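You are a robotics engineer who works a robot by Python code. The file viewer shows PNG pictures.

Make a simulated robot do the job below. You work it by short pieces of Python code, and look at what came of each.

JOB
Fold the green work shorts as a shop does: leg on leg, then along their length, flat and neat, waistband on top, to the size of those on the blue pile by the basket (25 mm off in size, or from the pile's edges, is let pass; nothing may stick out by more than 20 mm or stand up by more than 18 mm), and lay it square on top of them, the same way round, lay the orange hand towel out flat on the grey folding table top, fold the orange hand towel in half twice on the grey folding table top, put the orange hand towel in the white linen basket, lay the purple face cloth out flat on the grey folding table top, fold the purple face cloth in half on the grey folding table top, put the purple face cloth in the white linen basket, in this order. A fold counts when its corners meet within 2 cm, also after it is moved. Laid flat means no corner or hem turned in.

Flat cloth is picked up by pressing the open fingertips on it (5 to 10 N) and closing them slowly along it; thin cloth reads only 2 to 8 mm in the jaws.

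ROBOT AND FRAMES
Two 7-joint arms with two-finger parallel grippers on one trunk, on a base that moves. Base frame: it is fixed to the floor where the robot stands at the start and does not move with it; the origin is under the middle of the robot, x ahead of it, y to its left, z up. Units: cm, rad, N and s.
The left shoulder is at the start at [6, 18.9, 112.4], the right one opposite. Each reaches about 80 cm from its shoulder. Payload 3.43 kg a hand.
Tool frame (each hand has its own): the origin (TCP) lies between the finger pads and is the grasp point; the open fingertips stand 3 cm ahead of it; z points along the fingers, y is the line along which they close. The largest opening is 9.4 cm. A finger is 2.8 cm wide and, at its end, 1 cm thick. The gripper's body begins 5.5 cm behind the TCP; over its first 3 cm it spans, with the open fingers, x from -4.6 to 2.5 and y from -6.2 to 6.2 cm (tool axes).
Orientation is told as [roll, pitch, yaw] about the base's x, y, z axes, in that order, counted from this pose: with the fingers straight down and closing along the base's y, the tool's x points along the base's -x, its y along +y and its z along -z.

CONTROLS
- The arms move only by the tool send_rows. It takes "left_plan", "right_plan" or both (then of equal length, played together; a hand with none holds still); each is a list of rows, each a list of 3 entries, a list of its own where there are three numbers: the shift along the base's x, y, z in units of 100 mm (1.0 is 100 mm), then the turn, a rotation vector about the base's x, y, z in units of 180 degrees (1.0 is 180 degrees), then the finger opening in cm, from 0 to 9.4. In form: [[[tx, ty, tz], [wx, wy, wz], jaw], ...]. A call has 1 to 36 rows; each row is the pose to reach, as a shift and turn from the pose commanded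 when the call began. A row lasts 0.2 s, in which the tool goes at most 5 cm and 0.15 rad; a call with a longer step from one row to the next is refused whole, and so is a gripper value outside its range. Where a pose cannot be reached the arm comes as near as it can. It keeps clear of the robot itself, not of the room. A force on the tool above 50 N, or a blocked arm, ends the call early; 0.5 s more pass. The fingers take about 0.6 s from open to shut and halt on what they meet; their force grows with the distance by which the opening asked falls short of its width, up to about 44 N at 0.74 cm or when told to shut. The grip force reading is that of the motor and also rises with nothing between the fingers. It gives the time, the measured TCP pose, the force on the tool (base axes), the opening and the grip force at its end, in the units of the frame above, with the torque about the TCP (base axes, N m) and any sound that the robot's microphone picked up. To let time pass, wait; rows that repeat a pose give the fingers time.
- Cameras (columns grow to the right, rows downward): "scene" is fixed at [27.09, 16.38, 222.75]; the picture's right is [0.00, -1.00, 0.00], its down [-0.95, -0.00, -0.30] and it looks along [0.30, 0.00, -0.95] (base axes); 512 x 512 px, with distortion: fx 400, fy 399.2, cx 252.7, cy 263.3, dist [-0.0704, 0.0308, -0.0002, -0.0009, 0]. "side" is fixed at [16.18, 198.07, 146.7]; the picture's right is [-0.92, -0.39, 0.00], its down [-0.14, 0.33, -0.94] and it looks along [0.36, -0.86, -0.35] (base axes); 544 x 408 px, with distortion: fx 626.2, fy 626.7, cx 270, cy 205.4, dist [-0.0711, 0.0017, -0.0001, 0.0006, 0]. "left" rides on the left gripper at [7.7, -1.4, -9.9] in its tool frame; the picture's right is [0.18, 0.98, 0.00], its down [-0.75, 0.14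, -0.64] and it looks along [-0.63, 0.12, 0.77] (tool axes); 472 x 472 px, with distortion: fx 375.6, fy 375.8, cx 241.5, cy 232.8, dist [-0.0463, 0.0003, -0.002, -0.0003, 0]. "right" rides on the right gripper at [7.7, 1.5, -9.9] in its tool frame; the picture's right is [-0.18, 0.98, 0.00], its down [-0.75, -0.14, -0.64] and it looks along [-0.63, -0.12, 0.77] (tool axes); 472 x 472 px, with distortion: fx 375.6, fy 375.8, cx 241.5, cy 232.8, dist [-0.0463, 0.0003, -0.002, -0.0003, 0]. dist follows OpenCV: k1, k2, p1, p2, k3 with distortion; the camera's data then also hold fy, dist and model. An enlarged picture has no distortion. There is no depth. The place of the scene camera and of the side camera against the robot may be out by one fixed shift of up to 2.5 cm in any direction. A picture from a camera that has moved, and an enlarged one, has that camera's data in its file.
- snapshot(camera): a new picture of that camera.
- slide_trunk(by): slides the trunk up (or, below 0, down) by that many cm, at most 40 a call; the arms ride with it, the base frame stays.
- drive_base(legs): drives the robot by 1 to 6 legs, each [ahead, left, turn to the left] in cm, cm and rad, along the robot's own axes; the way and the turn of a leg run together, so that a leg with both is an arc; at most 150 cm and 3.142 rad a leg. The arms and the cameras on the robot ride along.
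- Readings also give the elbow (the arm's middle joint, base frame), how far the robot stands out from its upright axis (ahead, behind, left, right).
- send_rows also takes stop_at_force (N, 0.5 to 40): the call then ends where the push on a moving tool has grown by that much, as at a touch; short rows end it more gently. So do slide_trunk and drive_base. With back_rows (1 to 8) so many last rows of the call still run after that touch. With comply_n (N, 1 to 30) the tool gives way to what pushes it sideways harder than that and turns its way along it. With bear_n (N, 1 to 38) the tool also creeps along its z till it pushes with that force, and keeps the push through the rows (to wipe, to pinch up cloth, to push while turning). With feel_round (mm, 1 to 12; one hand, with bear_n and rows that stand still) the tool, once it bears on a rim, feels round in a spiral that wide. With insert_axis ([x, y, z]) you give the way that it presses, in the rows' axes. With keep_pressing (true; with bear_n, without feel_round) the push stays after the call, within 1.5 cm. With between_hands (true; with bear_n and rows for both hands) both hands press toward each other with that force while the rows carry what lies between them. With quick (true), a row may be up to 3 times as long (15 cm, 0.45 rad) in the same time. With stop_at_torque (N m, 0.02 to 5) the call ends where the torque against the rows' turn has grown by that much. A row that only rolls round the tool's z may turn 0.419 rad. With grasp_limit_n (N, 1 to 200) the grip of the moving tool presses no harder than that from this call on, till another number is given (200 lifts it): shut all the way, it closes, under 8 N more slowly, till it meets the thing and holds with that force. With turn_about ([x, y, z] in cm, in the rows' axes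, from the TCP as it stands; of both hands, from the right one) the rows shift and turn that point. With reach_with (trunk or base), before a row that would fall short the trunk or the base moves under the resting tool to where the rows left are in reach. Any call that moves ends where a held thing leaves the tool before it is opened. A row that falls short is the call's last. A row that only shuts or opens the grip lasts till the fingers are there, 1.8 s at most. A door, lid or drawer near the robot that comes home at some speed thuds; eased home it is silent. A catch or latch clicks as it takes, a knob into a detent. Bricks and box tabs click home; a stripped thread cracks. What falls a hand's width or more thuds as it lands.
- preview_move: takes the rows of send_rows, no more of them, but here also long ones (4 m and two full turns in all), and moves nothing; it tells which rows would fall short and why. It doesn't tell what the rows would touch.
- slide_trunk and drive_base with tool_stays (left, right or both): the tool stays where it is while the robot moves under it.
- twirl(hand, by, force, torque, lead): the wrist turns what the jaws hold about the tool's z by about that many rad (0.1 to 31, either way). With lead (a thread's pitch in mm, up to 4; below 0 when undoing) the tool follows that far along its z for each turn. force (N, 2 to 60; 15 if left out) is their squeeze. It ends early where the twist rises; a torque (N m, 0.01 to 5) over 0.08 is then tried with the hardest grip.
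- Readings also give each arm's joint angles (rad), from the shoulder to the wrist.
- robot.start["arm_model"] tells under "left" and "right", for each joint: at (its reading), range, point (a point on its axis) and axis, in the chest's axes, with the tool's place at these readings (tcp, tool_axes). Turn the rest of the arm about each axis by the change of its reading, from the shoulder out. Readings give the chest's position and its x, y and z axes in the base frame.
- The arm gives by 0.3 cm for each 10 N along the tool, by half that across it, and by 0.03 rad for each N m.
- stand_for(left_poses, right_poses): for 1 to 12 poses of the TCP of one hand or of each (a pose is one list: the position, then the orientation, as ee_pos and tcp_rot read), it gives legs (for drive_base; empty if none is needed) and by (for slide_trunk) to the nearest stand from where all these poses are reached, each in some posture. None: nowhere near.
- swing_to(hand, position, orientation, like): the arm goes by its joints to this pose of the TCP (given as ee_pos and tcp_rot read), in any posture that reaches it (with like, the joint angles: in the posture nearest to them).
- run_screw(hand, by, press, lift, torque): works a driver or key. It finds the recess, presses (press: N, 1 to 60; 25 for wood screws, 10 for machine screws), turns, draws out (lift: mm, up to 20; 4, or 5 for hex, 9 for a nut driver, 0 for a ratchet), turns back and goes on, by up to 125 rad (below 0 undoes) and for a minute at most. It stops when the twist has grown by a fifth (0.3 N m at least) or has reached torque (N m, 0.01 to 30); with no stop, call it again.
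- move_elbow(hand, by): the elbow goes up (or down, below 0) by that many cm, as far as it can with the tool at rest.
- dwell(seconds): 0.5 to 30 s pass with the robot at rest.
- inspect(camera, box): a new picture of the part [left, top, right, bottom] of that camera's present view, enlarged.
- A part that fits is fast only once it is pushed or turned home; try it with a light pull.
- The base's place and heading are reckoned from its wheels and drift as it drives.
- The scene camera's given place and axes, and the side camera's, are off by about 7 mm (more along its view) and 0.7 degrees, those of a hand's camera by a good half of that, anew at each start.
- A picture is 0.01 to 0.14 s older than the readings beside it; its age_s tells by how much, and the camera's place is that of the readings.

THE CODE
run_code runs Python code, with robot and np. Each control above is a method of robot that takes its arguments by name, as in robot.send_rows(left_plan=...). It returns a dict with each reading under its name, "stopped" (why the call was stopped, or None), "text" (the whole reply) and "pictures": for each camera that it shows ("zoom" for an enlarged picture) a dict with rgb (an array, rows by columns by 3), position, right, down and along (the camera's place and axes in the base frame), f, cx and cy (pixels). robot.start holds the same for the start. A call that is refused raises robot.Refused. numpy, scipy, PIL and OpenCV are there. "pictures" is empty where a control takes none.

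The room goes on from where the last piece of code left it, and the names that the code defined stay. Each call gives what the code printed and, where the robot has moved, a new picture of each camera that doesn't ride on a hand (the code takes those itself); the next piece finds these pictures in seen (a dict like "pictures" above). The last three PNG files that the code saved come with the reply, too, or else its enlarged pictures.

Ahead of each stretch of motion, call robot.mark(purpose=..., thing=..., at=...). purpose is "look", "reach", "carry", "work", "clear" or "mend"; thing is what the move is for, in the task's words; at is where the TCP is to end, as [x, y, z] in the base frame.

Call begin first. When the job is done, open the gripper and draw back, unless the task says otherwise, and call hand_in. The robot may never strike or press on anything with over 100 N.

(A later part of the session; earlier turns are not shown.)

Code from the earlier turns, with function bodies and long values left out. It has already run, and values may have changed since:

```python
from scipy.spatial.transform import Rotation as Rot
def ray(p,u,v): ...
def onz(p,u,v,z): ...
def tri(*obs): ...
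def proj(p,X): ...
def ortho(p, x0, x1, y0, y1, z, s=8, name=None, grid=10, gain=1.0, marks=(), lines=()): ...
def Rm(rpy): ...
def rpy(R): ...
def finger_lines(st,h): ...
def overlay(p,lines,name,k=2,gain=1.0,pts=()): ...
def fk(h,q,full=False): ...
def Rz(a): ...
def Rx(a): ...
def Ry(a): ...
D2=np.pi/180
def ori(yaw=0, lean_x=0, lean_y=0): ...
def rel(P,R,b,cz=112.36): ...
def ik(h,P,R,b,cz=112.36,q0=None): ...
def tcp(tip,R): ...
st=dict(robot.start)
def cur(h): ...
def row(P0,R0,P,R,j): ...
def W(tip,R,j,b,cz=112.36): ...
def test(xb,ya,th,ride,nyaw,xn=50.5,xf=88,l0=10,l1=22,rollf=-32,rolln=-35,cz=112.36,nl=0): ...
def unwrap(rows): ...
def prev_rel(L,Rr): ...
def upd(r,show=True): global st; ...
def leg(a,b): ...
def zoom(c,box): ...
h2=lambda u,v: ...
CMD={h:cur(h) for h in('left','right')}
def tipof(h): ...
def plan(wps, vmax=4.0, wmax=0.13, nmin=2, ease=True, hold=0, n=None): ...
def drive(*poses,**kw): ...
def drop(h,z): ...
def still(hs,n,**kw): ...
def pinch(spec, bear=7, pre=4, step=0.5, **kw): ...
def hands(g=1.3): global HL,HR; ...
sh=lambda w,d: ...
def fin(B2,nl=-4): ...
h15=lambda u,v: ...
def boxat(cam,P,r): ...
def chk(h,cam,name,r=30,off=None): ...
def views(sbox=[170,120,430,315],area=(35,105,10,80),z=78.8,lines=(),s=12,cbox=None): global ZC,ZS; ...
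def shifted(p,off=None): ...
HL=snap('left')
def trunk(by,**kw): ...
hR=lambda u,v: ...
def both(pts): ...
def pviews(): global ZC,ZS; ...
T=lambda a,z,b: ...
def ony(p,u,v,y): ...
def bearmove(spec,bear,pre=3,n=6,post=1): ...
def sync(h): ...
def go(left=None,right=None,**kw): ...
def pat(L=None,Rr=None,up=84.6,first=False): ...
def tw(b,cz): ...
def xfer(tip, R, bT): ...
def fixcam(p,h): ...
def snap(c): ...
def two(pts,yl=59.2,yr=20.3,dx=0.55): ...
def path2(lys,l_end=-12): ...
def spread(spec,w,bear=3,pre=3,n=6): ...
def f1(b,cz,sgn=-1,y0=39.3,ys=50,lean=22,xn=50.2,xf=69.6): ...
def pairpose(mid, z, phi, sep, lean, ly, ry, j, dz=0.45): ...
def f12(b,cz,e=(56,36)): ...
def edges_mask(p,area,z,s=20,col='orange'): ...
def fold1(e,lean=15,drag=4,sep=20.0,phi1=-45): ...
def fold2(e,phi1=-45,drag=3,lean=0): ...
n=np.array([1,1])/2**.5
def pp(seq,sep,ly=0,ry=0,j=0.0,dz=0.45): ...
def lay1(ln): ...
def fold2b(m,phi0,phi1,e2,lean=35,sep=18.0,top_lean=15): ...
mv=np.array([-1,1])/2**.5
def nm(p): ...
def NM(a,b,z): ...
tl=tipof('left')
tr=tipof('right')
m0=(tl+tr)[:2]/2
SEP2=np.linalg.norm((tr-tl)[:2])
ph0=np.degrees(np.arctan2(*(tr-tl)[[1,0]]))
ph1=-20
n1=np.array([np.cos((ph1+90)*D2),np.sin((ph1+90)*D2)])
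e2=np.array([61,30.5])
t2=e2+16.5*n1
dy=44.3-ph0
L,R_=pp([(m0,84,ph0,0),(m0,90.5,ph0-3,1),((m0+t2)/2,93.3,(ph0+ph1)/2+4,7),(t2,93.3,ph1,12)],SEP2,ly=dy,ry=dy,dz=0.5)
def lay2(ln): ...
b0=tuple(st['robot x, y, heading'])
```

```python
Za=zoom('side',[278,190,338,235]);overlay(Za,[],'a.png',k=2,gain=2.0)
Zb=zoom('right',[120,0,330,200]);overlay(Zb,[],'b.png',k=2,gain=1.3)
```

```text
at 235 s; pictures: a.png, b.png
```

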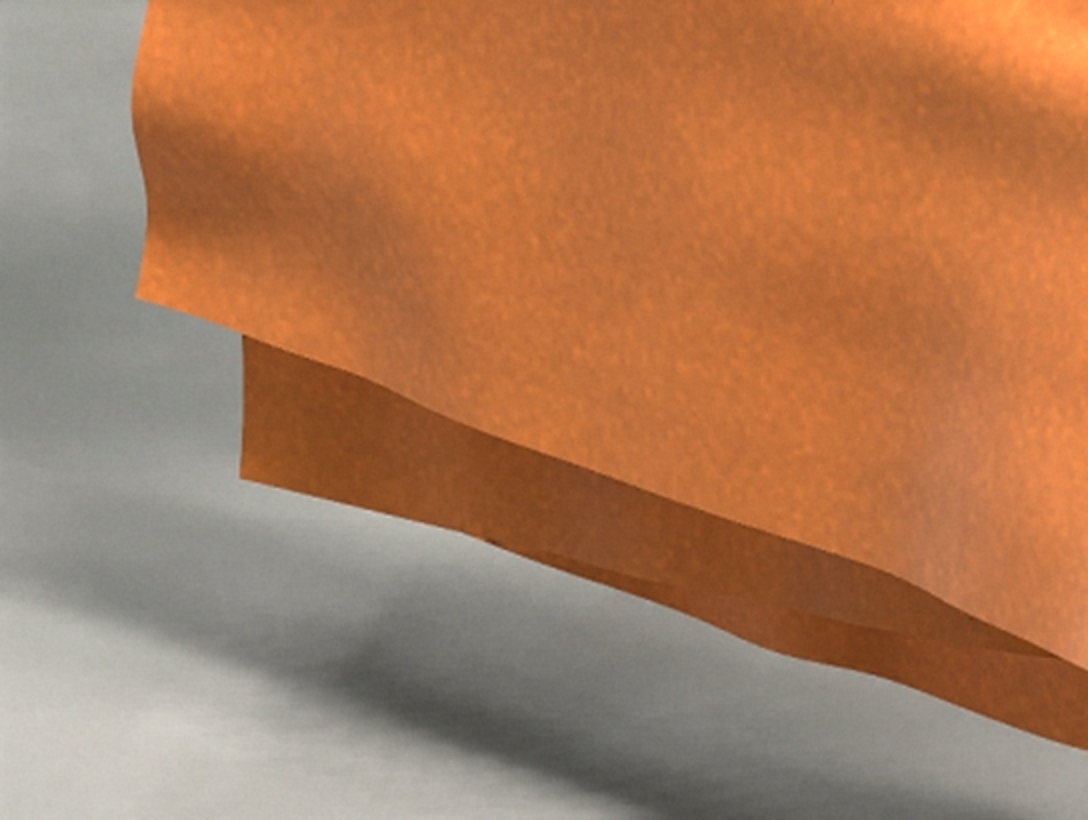

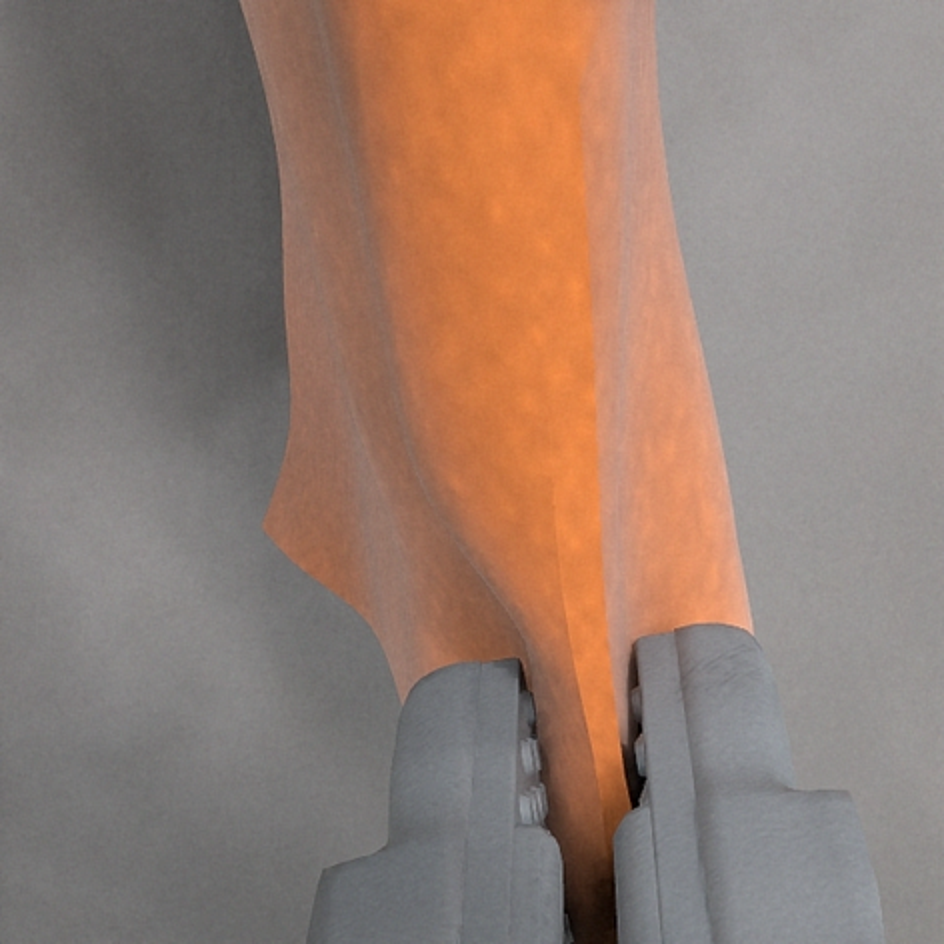

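```python
def lay2(ln):
    return pp([(t2-s*n1,z,ph1,12+(ln-12)*s/18) for s,z in [(3,91.0),(7,89.5),(11,86.3),(15,82.4),(18,80.0)]],SEP2-0.15,ly=dy,ry=dy,dz=0.5)
La,Ra=lay2(35)
r=go(left=La,right=Ra,vmax=2.0,wmax=0.08,hold=1)
views(sbox=[285,180,405,270],area=(40,85,15,60),s=18,z=79.6);hands()
```

```text
t 240.3 stopped: None base [16.67, 27.81, 0.53] cz [16.67, 27.45, 123.08]
  left tip [52.2  32.18 79.95] rot [0.607, -0.009, -0.323] F [0.0, 0.4, 1.9] jaw 0.86 grip 36.4
  right tip [68.84 25.91 80.6 ] rot [0.614, -0.009, -0.337] F [-1.2, 1.1, -1.1] jaw 0.81 grip 17.4
  extra {"left joints allow a turn about the tool's z of": [4.014, -1.92], "right joints allow a turn about the tool's z of": [4.712, -1.396]}
at 240 s; pictures: scene, side, s.png, t.png, hands.png
```

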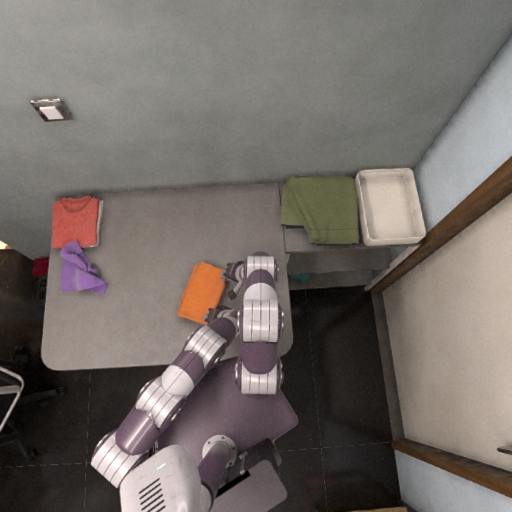

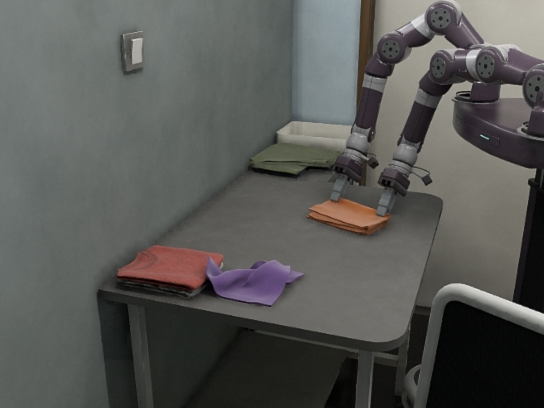

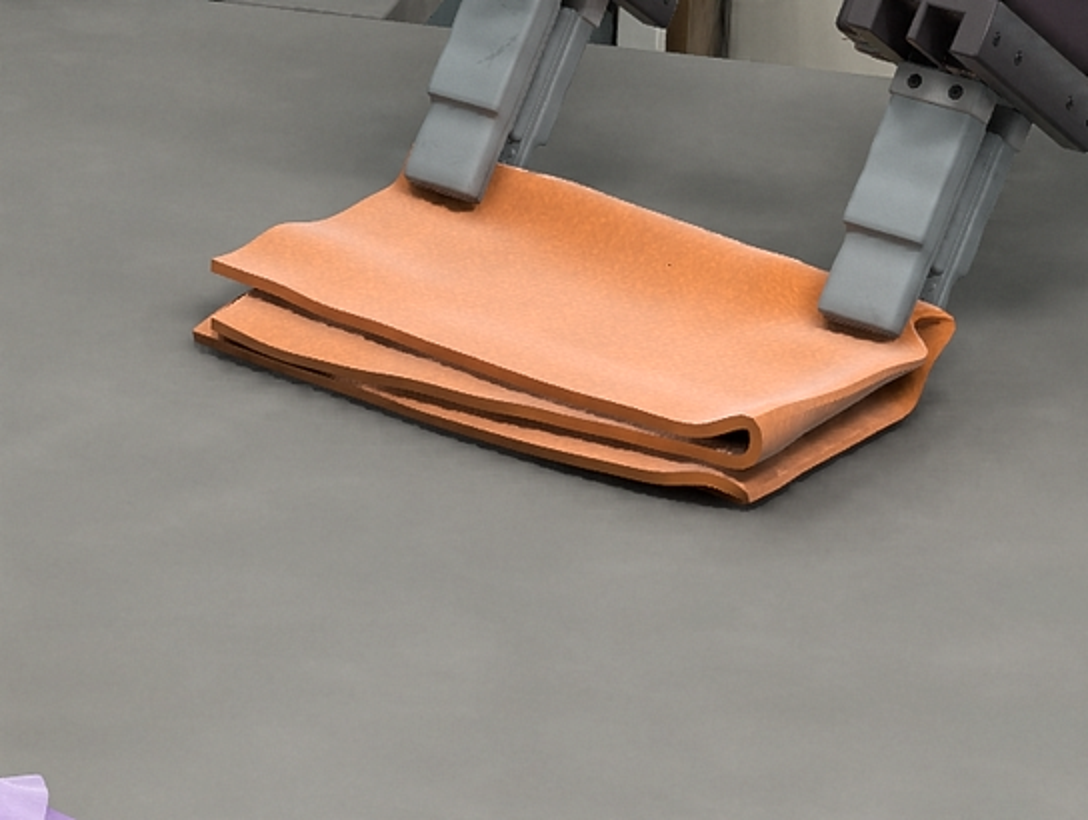

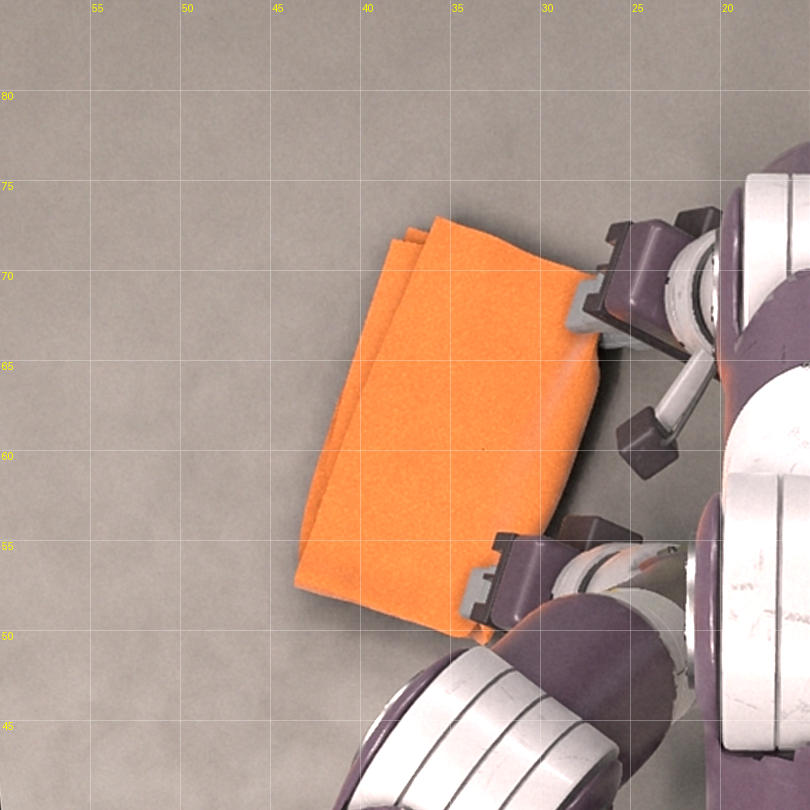

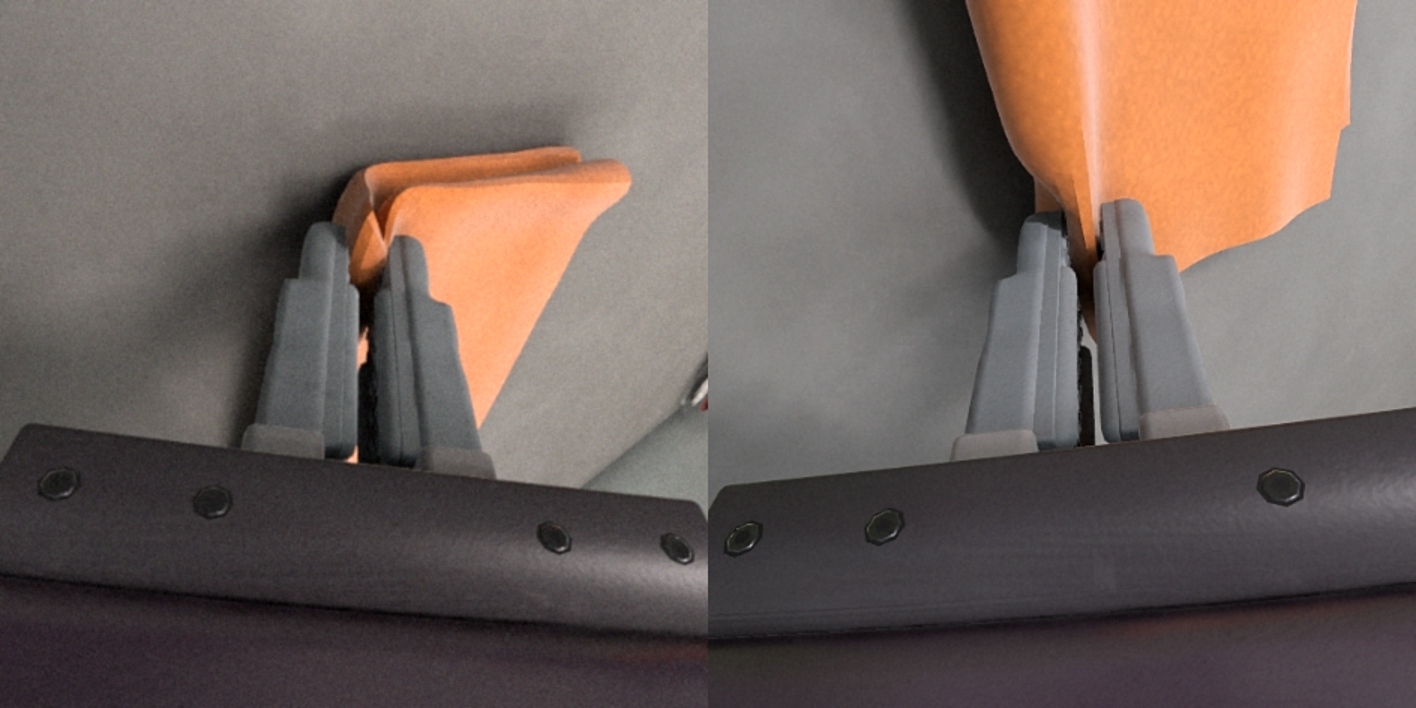

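```python
Za=zoom('side',[302,192,346,225]);overlay(Za,[],'a.png',k=2,gain=1.4)
Zb=zoom('right',[200,0,460,230]);overlay(Zb,[],'b.png',k=2,gain=1.0)
Zc=zoom('scene',[180,252,232,304]);overlay(Zc,[],'c.png',k=2,gain=1.05)
```

```text
at 240 s; pictures: a.png, b.png, c.png
```

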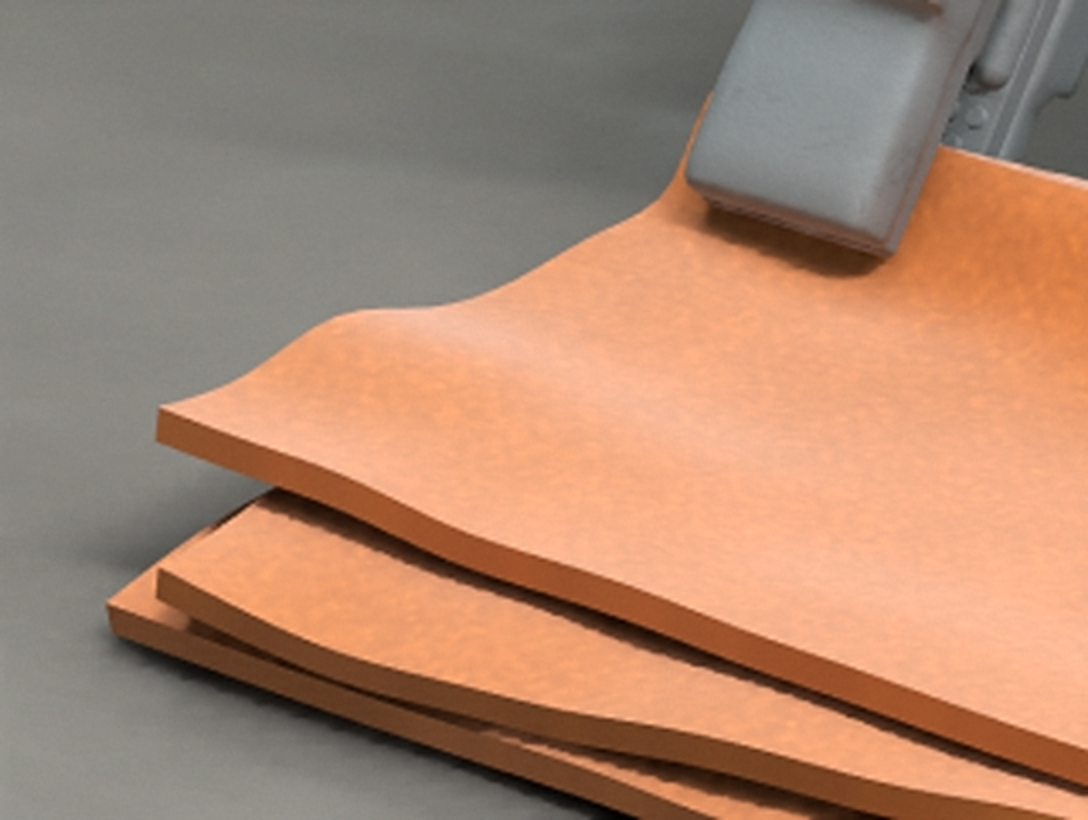

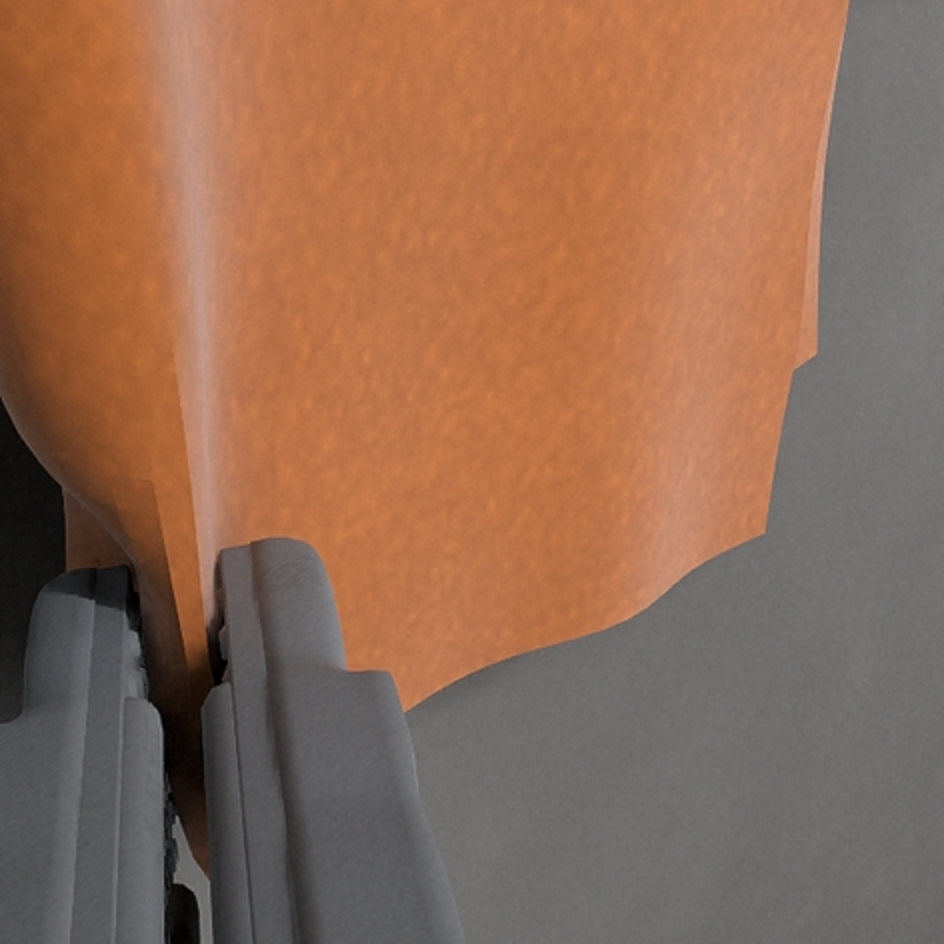

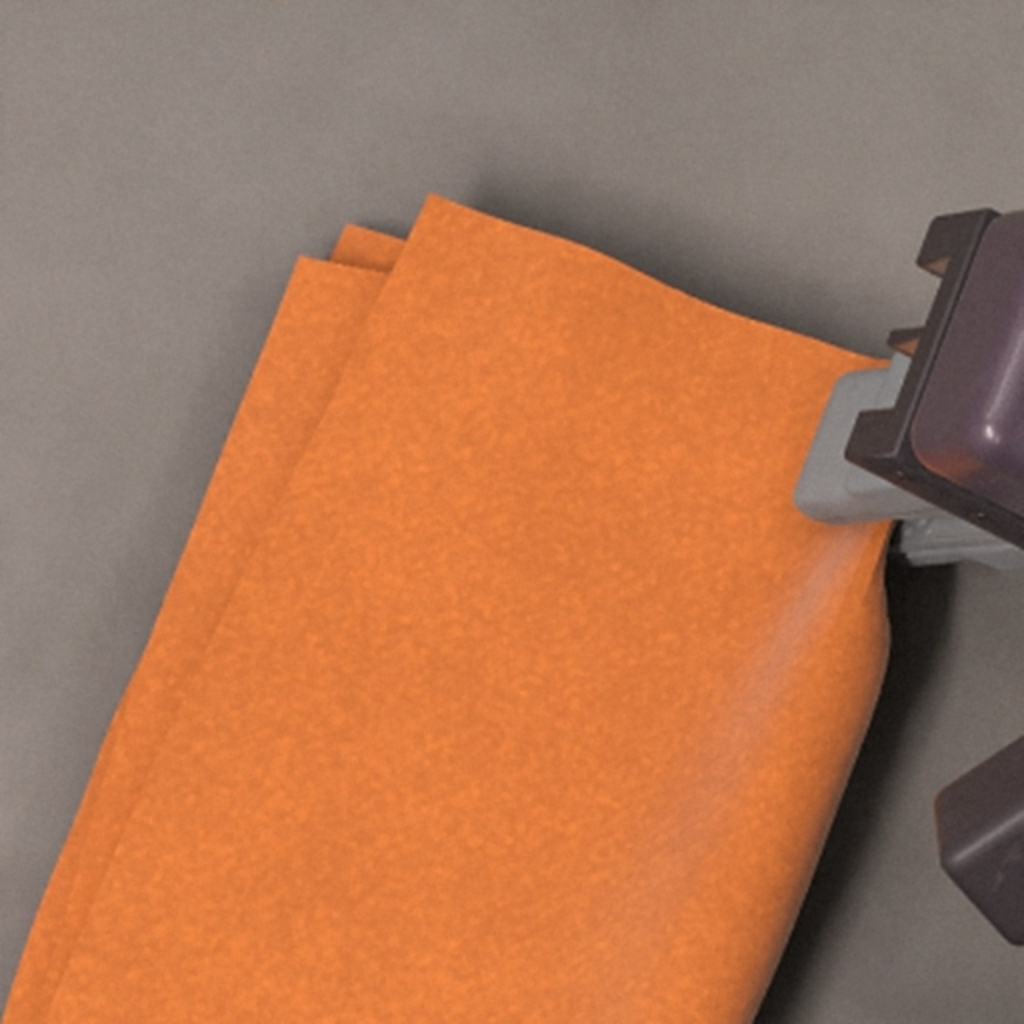

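```python
C={}
for nme,a,c in [('4',(160,406),(432,194)),('3',(158,567),(300,257)),('2',(108,603),(347,225))]:
    C[nme]=tri((Za,*h2(*a)),(Zc,*h2(*c)));print(nme,C[nme])
u1=np.array([np.cos(ph1*D2),np.sin(ph1*D2)])
Zd=zoom('side',[302,205,394,240]);overlay(Zd,[],'a.png',k=2,gain=1.8)
Ze=zoom('side',[304,208,334,226]);overlay(Ze,[],'b.png',k=2,gain=2.6)
```

```text
4 (array([72.68, 35.54, 80.71]), [0.07, 0.07])
3 (array([71.74, 38.15, 79.74]), [0.08, 0.08])
2 (array([72.63, 37.4 , 78.88]), [0.06, 0.06])
at 240 s; pictures: a.png, b.png
```

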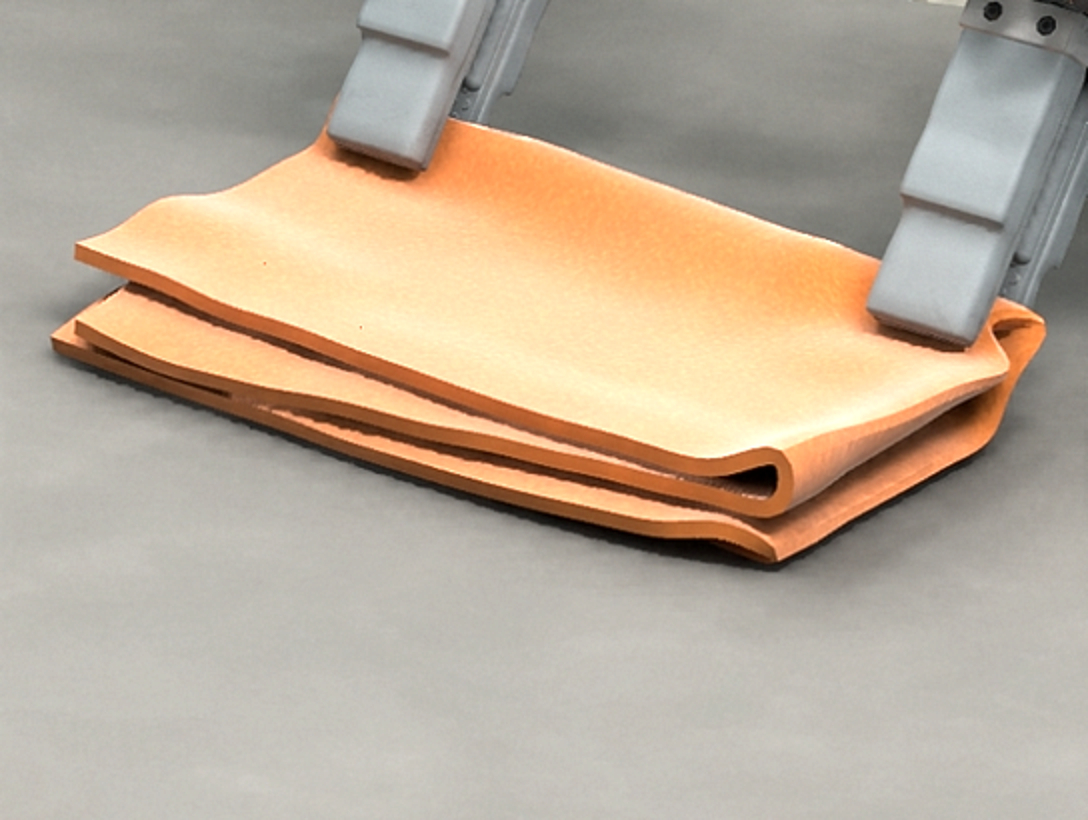

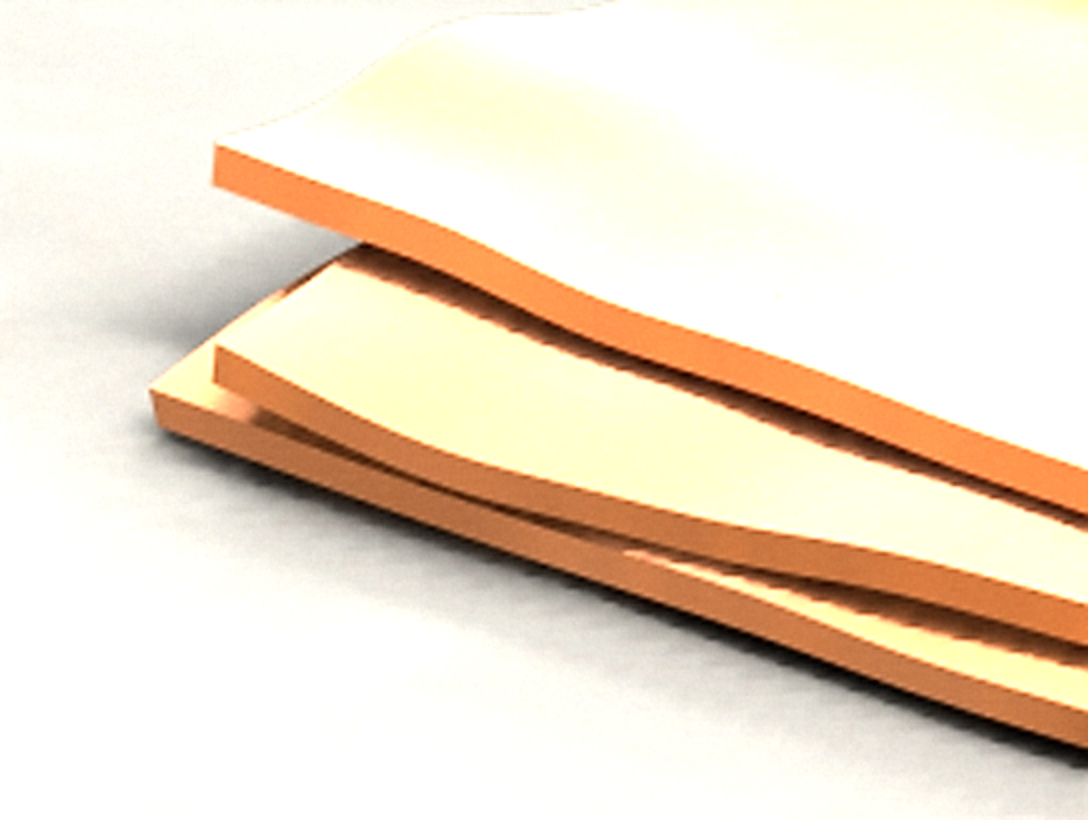

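```python
U=np.r_[u1,0];V=np.r_[n1,0];O4=np.array([72.68,35.54,0])
OL=np.array([0.88,-0.39,-0.4]);ORr=np.array([1.66,-0.53,0.15])
def UV(u,v,z,off=0): return O4+u*U+v*V+np.array([0,0,z])+off
def toUV(p): d=np.array(p)-O4;return np.array([d@U,d@V,p[2]])
def oriUV(yaw,lu=0,lv=0): return Rot.from_rotvec(U*lv*D2).as_matrix()@Rot.from_rotvec(-V*lu*D2).as_matrix()@ori(yaw)
tl=tipof('left');tr=tipof('right');RL=CMD['left'][1];RR=CMD['right'][1]
print(toUV(tl-OL),toUV(tr-ORr))
Lo=[(tl+[0,0,0.5],RL,2.8),(tl-0.2*V+[0,0,1.1],RL,5.5)];Ro=[(tr+[0,0,0.4],RR,2.8),(tr-0.2*V+[0,0,0.8],RR,5.5)]
Lp=[(tl+[0,0,5.5],oriUV(-20,0,28),5.5),(UV(-10,1,87.5,OL),oriUV(-20,8,10),2.5),(UV(-2.6,4.6,82,OL),oriUV(-20,14,0),0.0)]
print(prev_rel([W(*w,b0,122.9) for w in Lo+Lp+[(UV(-2.6,4.2,78.7,OL),oriUV(-20,14,0),0.0),(UV(-2.6,1.0,78.7,OL),oriUV(-20,14,0),0.0)]],[W(*w,b0,122.9) for w in Ro+[Ro[-1]]*5]))
```

```text
[-19.05 -10.1   80.35] [ -2.06 -10.43  80.45]
every row is in reach
at 240 s; pictures: scene, side
```

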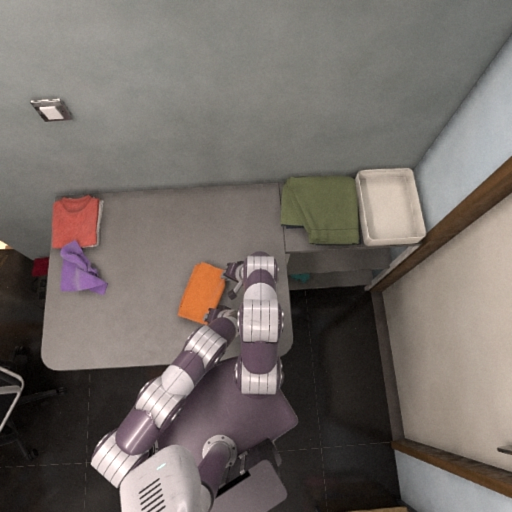

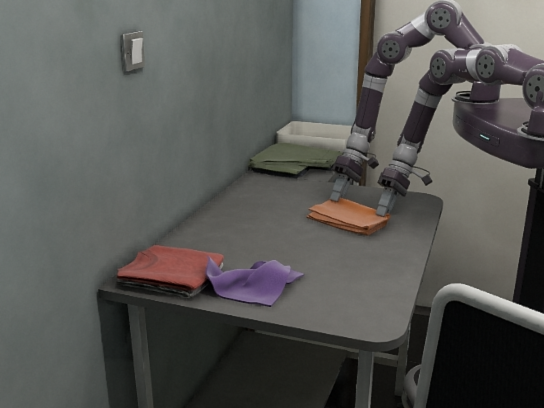

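```python
robot.mark(purpose='clear',thing='orange hand towel',at=[52,32,84])
r=go(left=Lo,right=Ro,n=5,ease=False,hold=1)
views(sbox=[285,180,405,270],area=(40,85,15,60),s=18,z=79.6);hands()
```

```text
t 242.3 stopped: None base [16.67, 27.81, 0.53] cz [16.68, 27.44, 123.08]
  left tip [52.2  32.03 80.93] rot [0.606, -0.01, -0.326] F [0.0, 0.8, 1.0] jaw 5.46 grip 0.1
  right tip [68.63 25.59 81.49] rot [0.615, -0.009, -0.326] F [-0.9, 0.6, -1.3] jaw 5.51 grip 0.0
  extra {"left joints allow a turn about the tool's z of": [4.014, -1.92], "right joints allow a turn about the tool's z of": [4.712, -2.094]}
at 242 s; pictures: scene, side, s.png, t.png, hands.png
```

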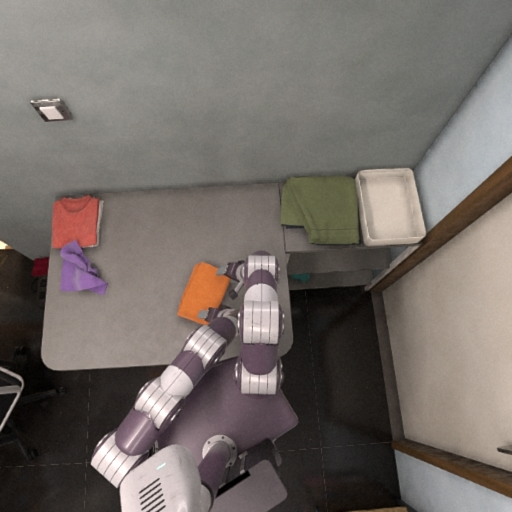

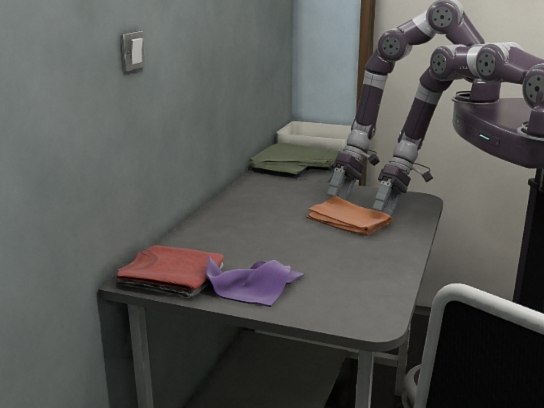

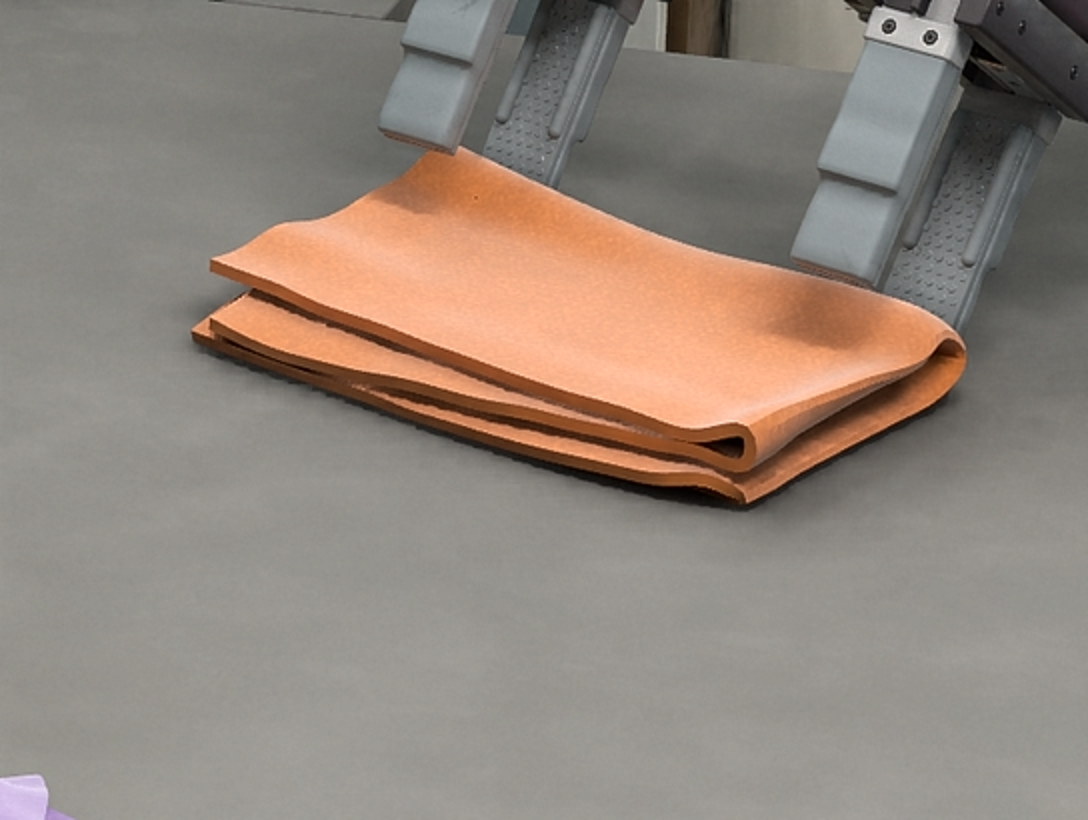

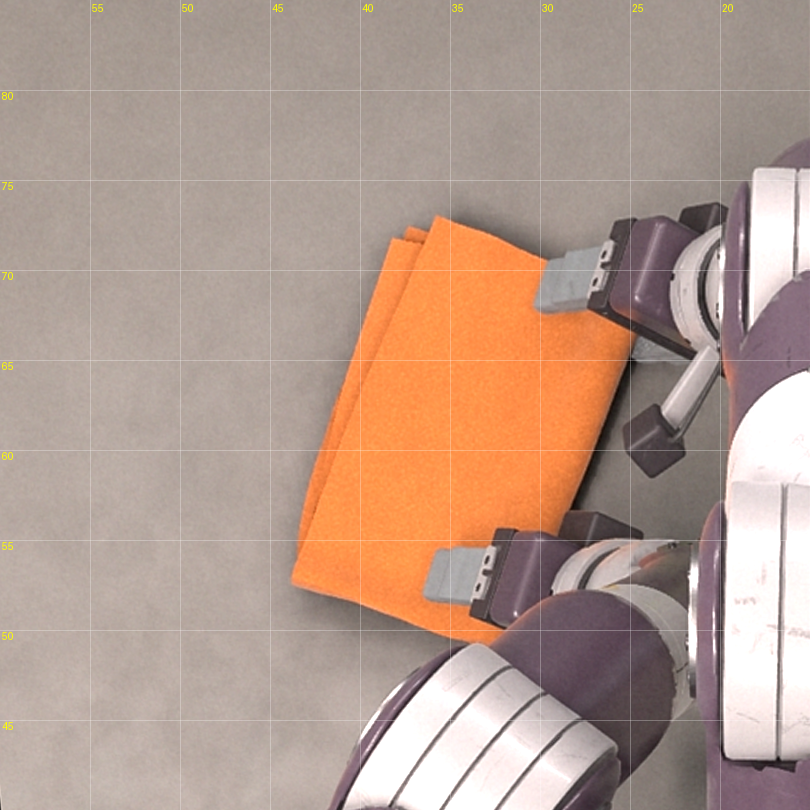

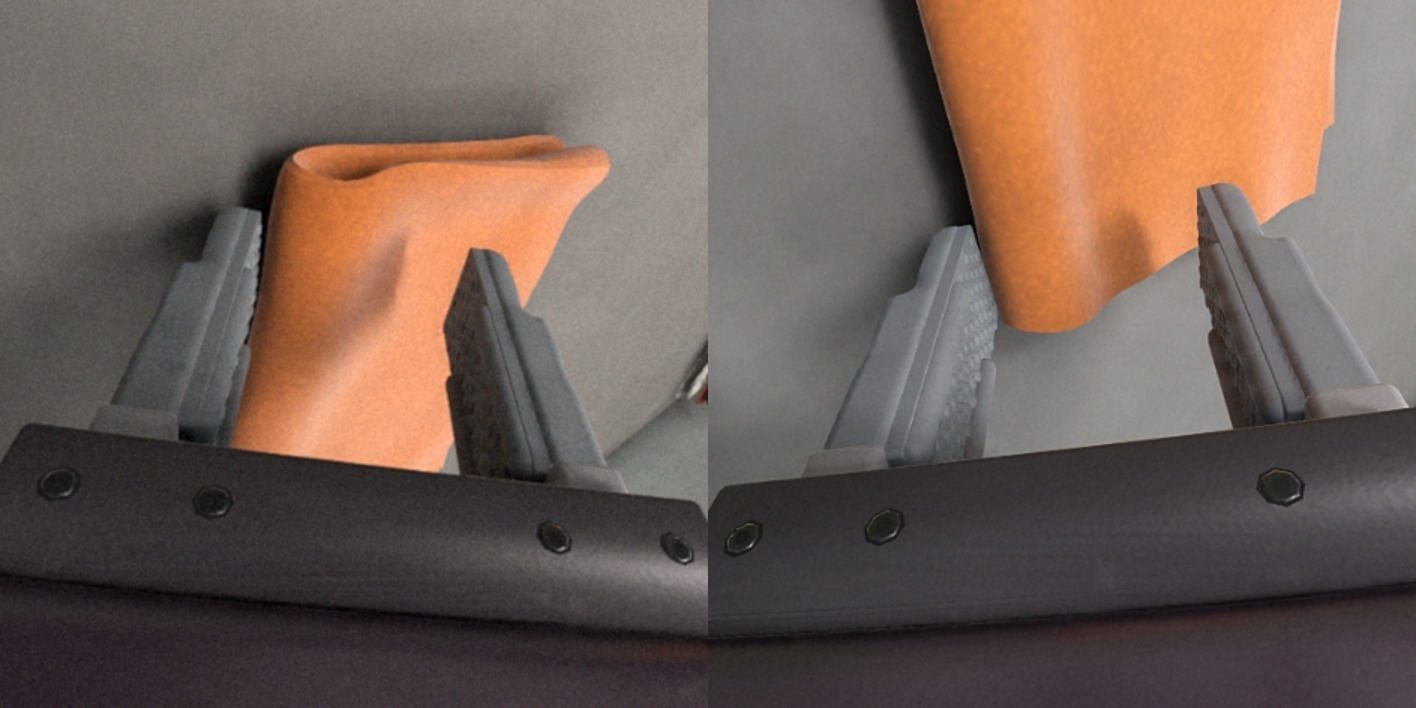

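```python
robot.mark(purpose='mend',thing='orange hand towel',at=list(UV(-2.6,1.2,81.7,OL)))
RP=oriUV(-20,14,0)
r=go(left=Lp+[(UV(-2.6,4.2,78.9,OL),RP,0.0)],vmax=3.2)
Zd=zoom('side',[280,180,360,240]);overlay(Zd,[[q-OL for q in l] for l in finger_lines(st,'left')]+[[q-OL for q in l] for l in drop('left',77.9)],'b.png',k=2,gain=1.5)
hands()
```

```text
t 245.2 stopped: None base [16.67, 27.81, 0.53] cz [16.74, 27.53, 123.06]
  left tip [72.59 40.07 78.35] rot [-0.002, -0.243, -0.351] F [0.1, 0.3, -0.1] jaw 0.0 grip 34.3
  right tip [68.66 25.6  81.5 ] rot [0.615, -0.009, -0.326] F [-1.0, 0.7, -1.3] jaw 5.51 grip 0.1
  extra {"left joints allow a turn about the tool's z of": [0.0, 0.0]}
at 245 s; pictures: scene, side, b.png, hands.png
```

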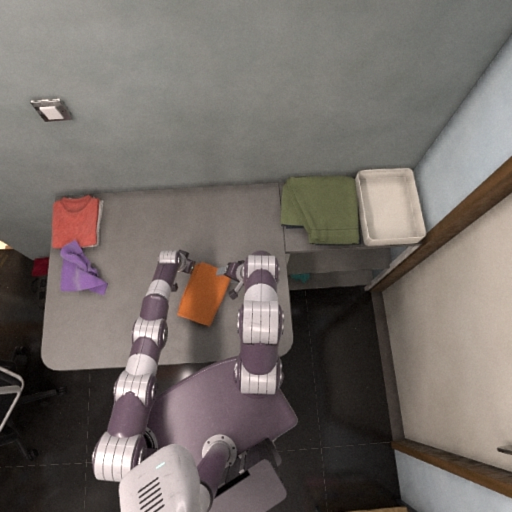

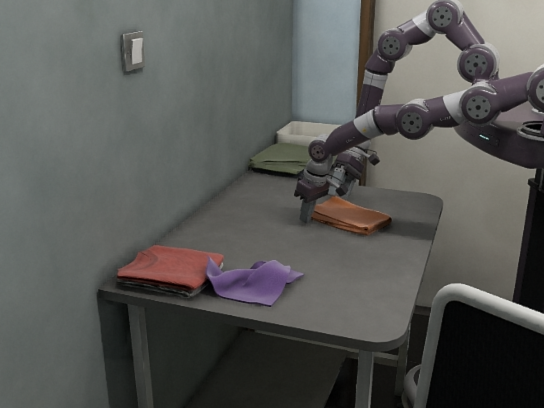

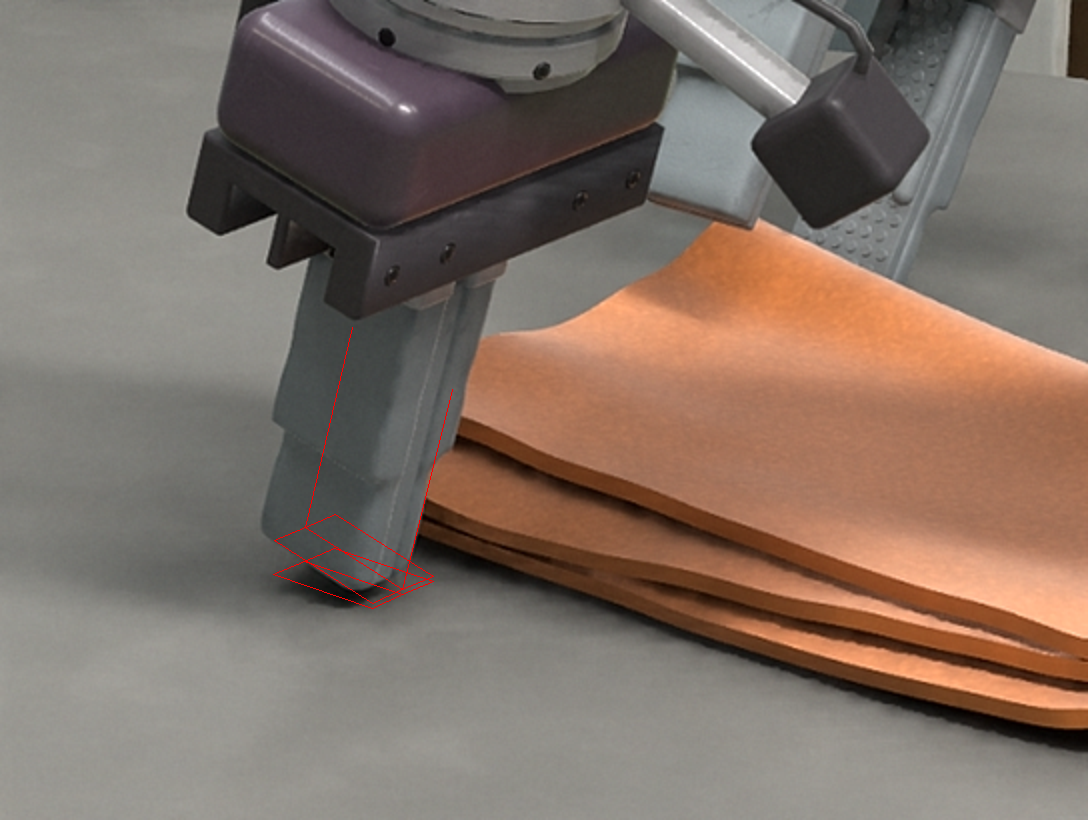

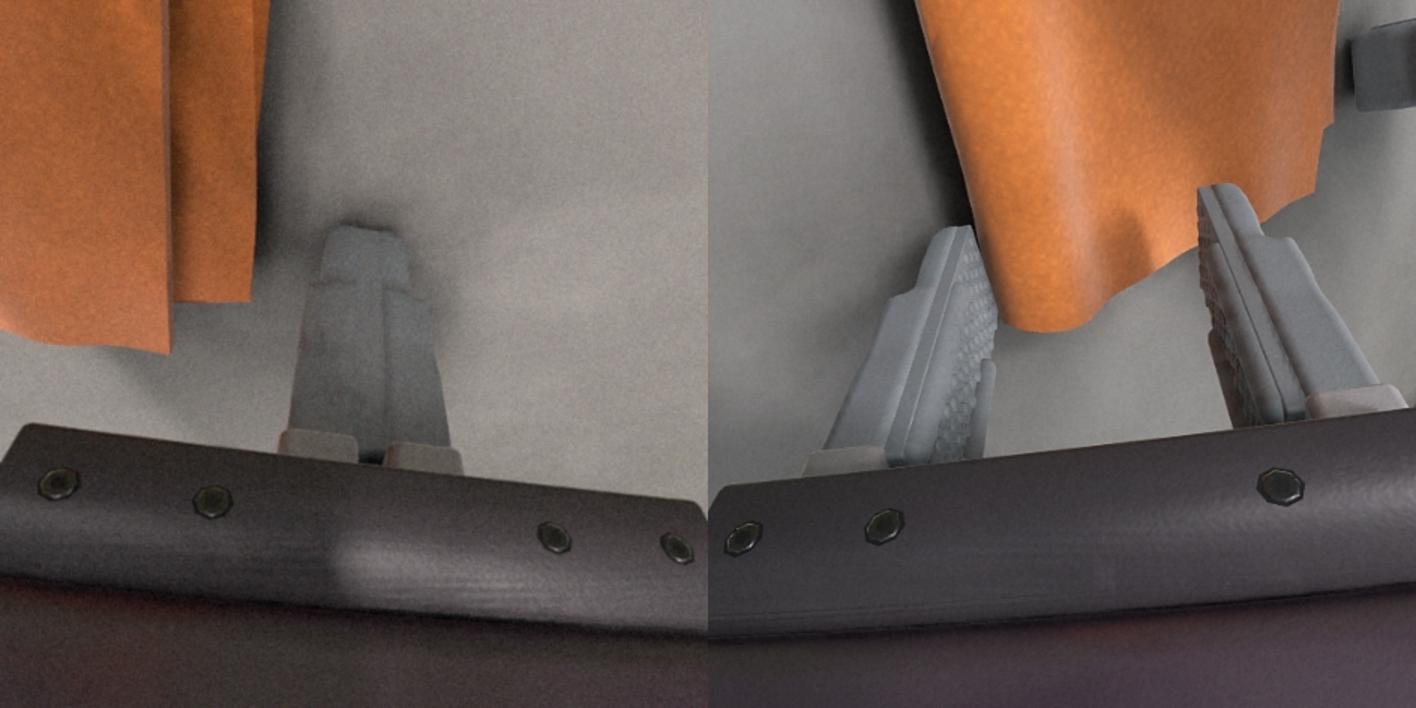

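```python
tl=tipof('left')
for nme,uv,z in [('3',(250,302),79.3),('4',(170,354),80.3),('3e',(254,170),79.0),('4e',(168,170),79.9)]:
    d=onz(HL,*h15(*uv),z)-tl;print(nme,d@U,d@V)
p0=CMD['left'][0]+3*CMD['left'][1][:,2]
r=go(left=[(p0-0.8*V-0.2*U-[0,0,0.2],RP,0.0),(p0-3.0*V-0.2*U-[0,0,0.2],RP,0.0)],vmax=0.5,hold=1)
views(sbox=[285,180,405,270],area=(45,80,17,52),s=24,z=79.6);hands()
```

```text
3 1.053057577247568 -2.690107636050169
4 2.5396452030459655 -4.673437801801312
3e -2.9271822987433387 -2.737812515804105
4e -3.2716156706160424 -4.282162658598442
t 247.6 stopped: None base [16.67, 27.81, 0.53] cz [16.74, 27.52, 123.06]
  left tip [71.4  37.25 78.18] rot [0.0, -0.243, -0.351] F [0.3, 0.7, 0.2] jaw 0.0 grip 34.6
  right tip [68.66 25.59 81.5 ] rot [0.615, -0.009, -0.326] F [-1.1, 0.7, -1.1] jaw 5.51 grip 0.0
  extra {"left joints allow a turn about the tool's z of": [2.618, -3.142]}
at 248 s; pictures: scene, side, s.png, t.png, hands.png
```

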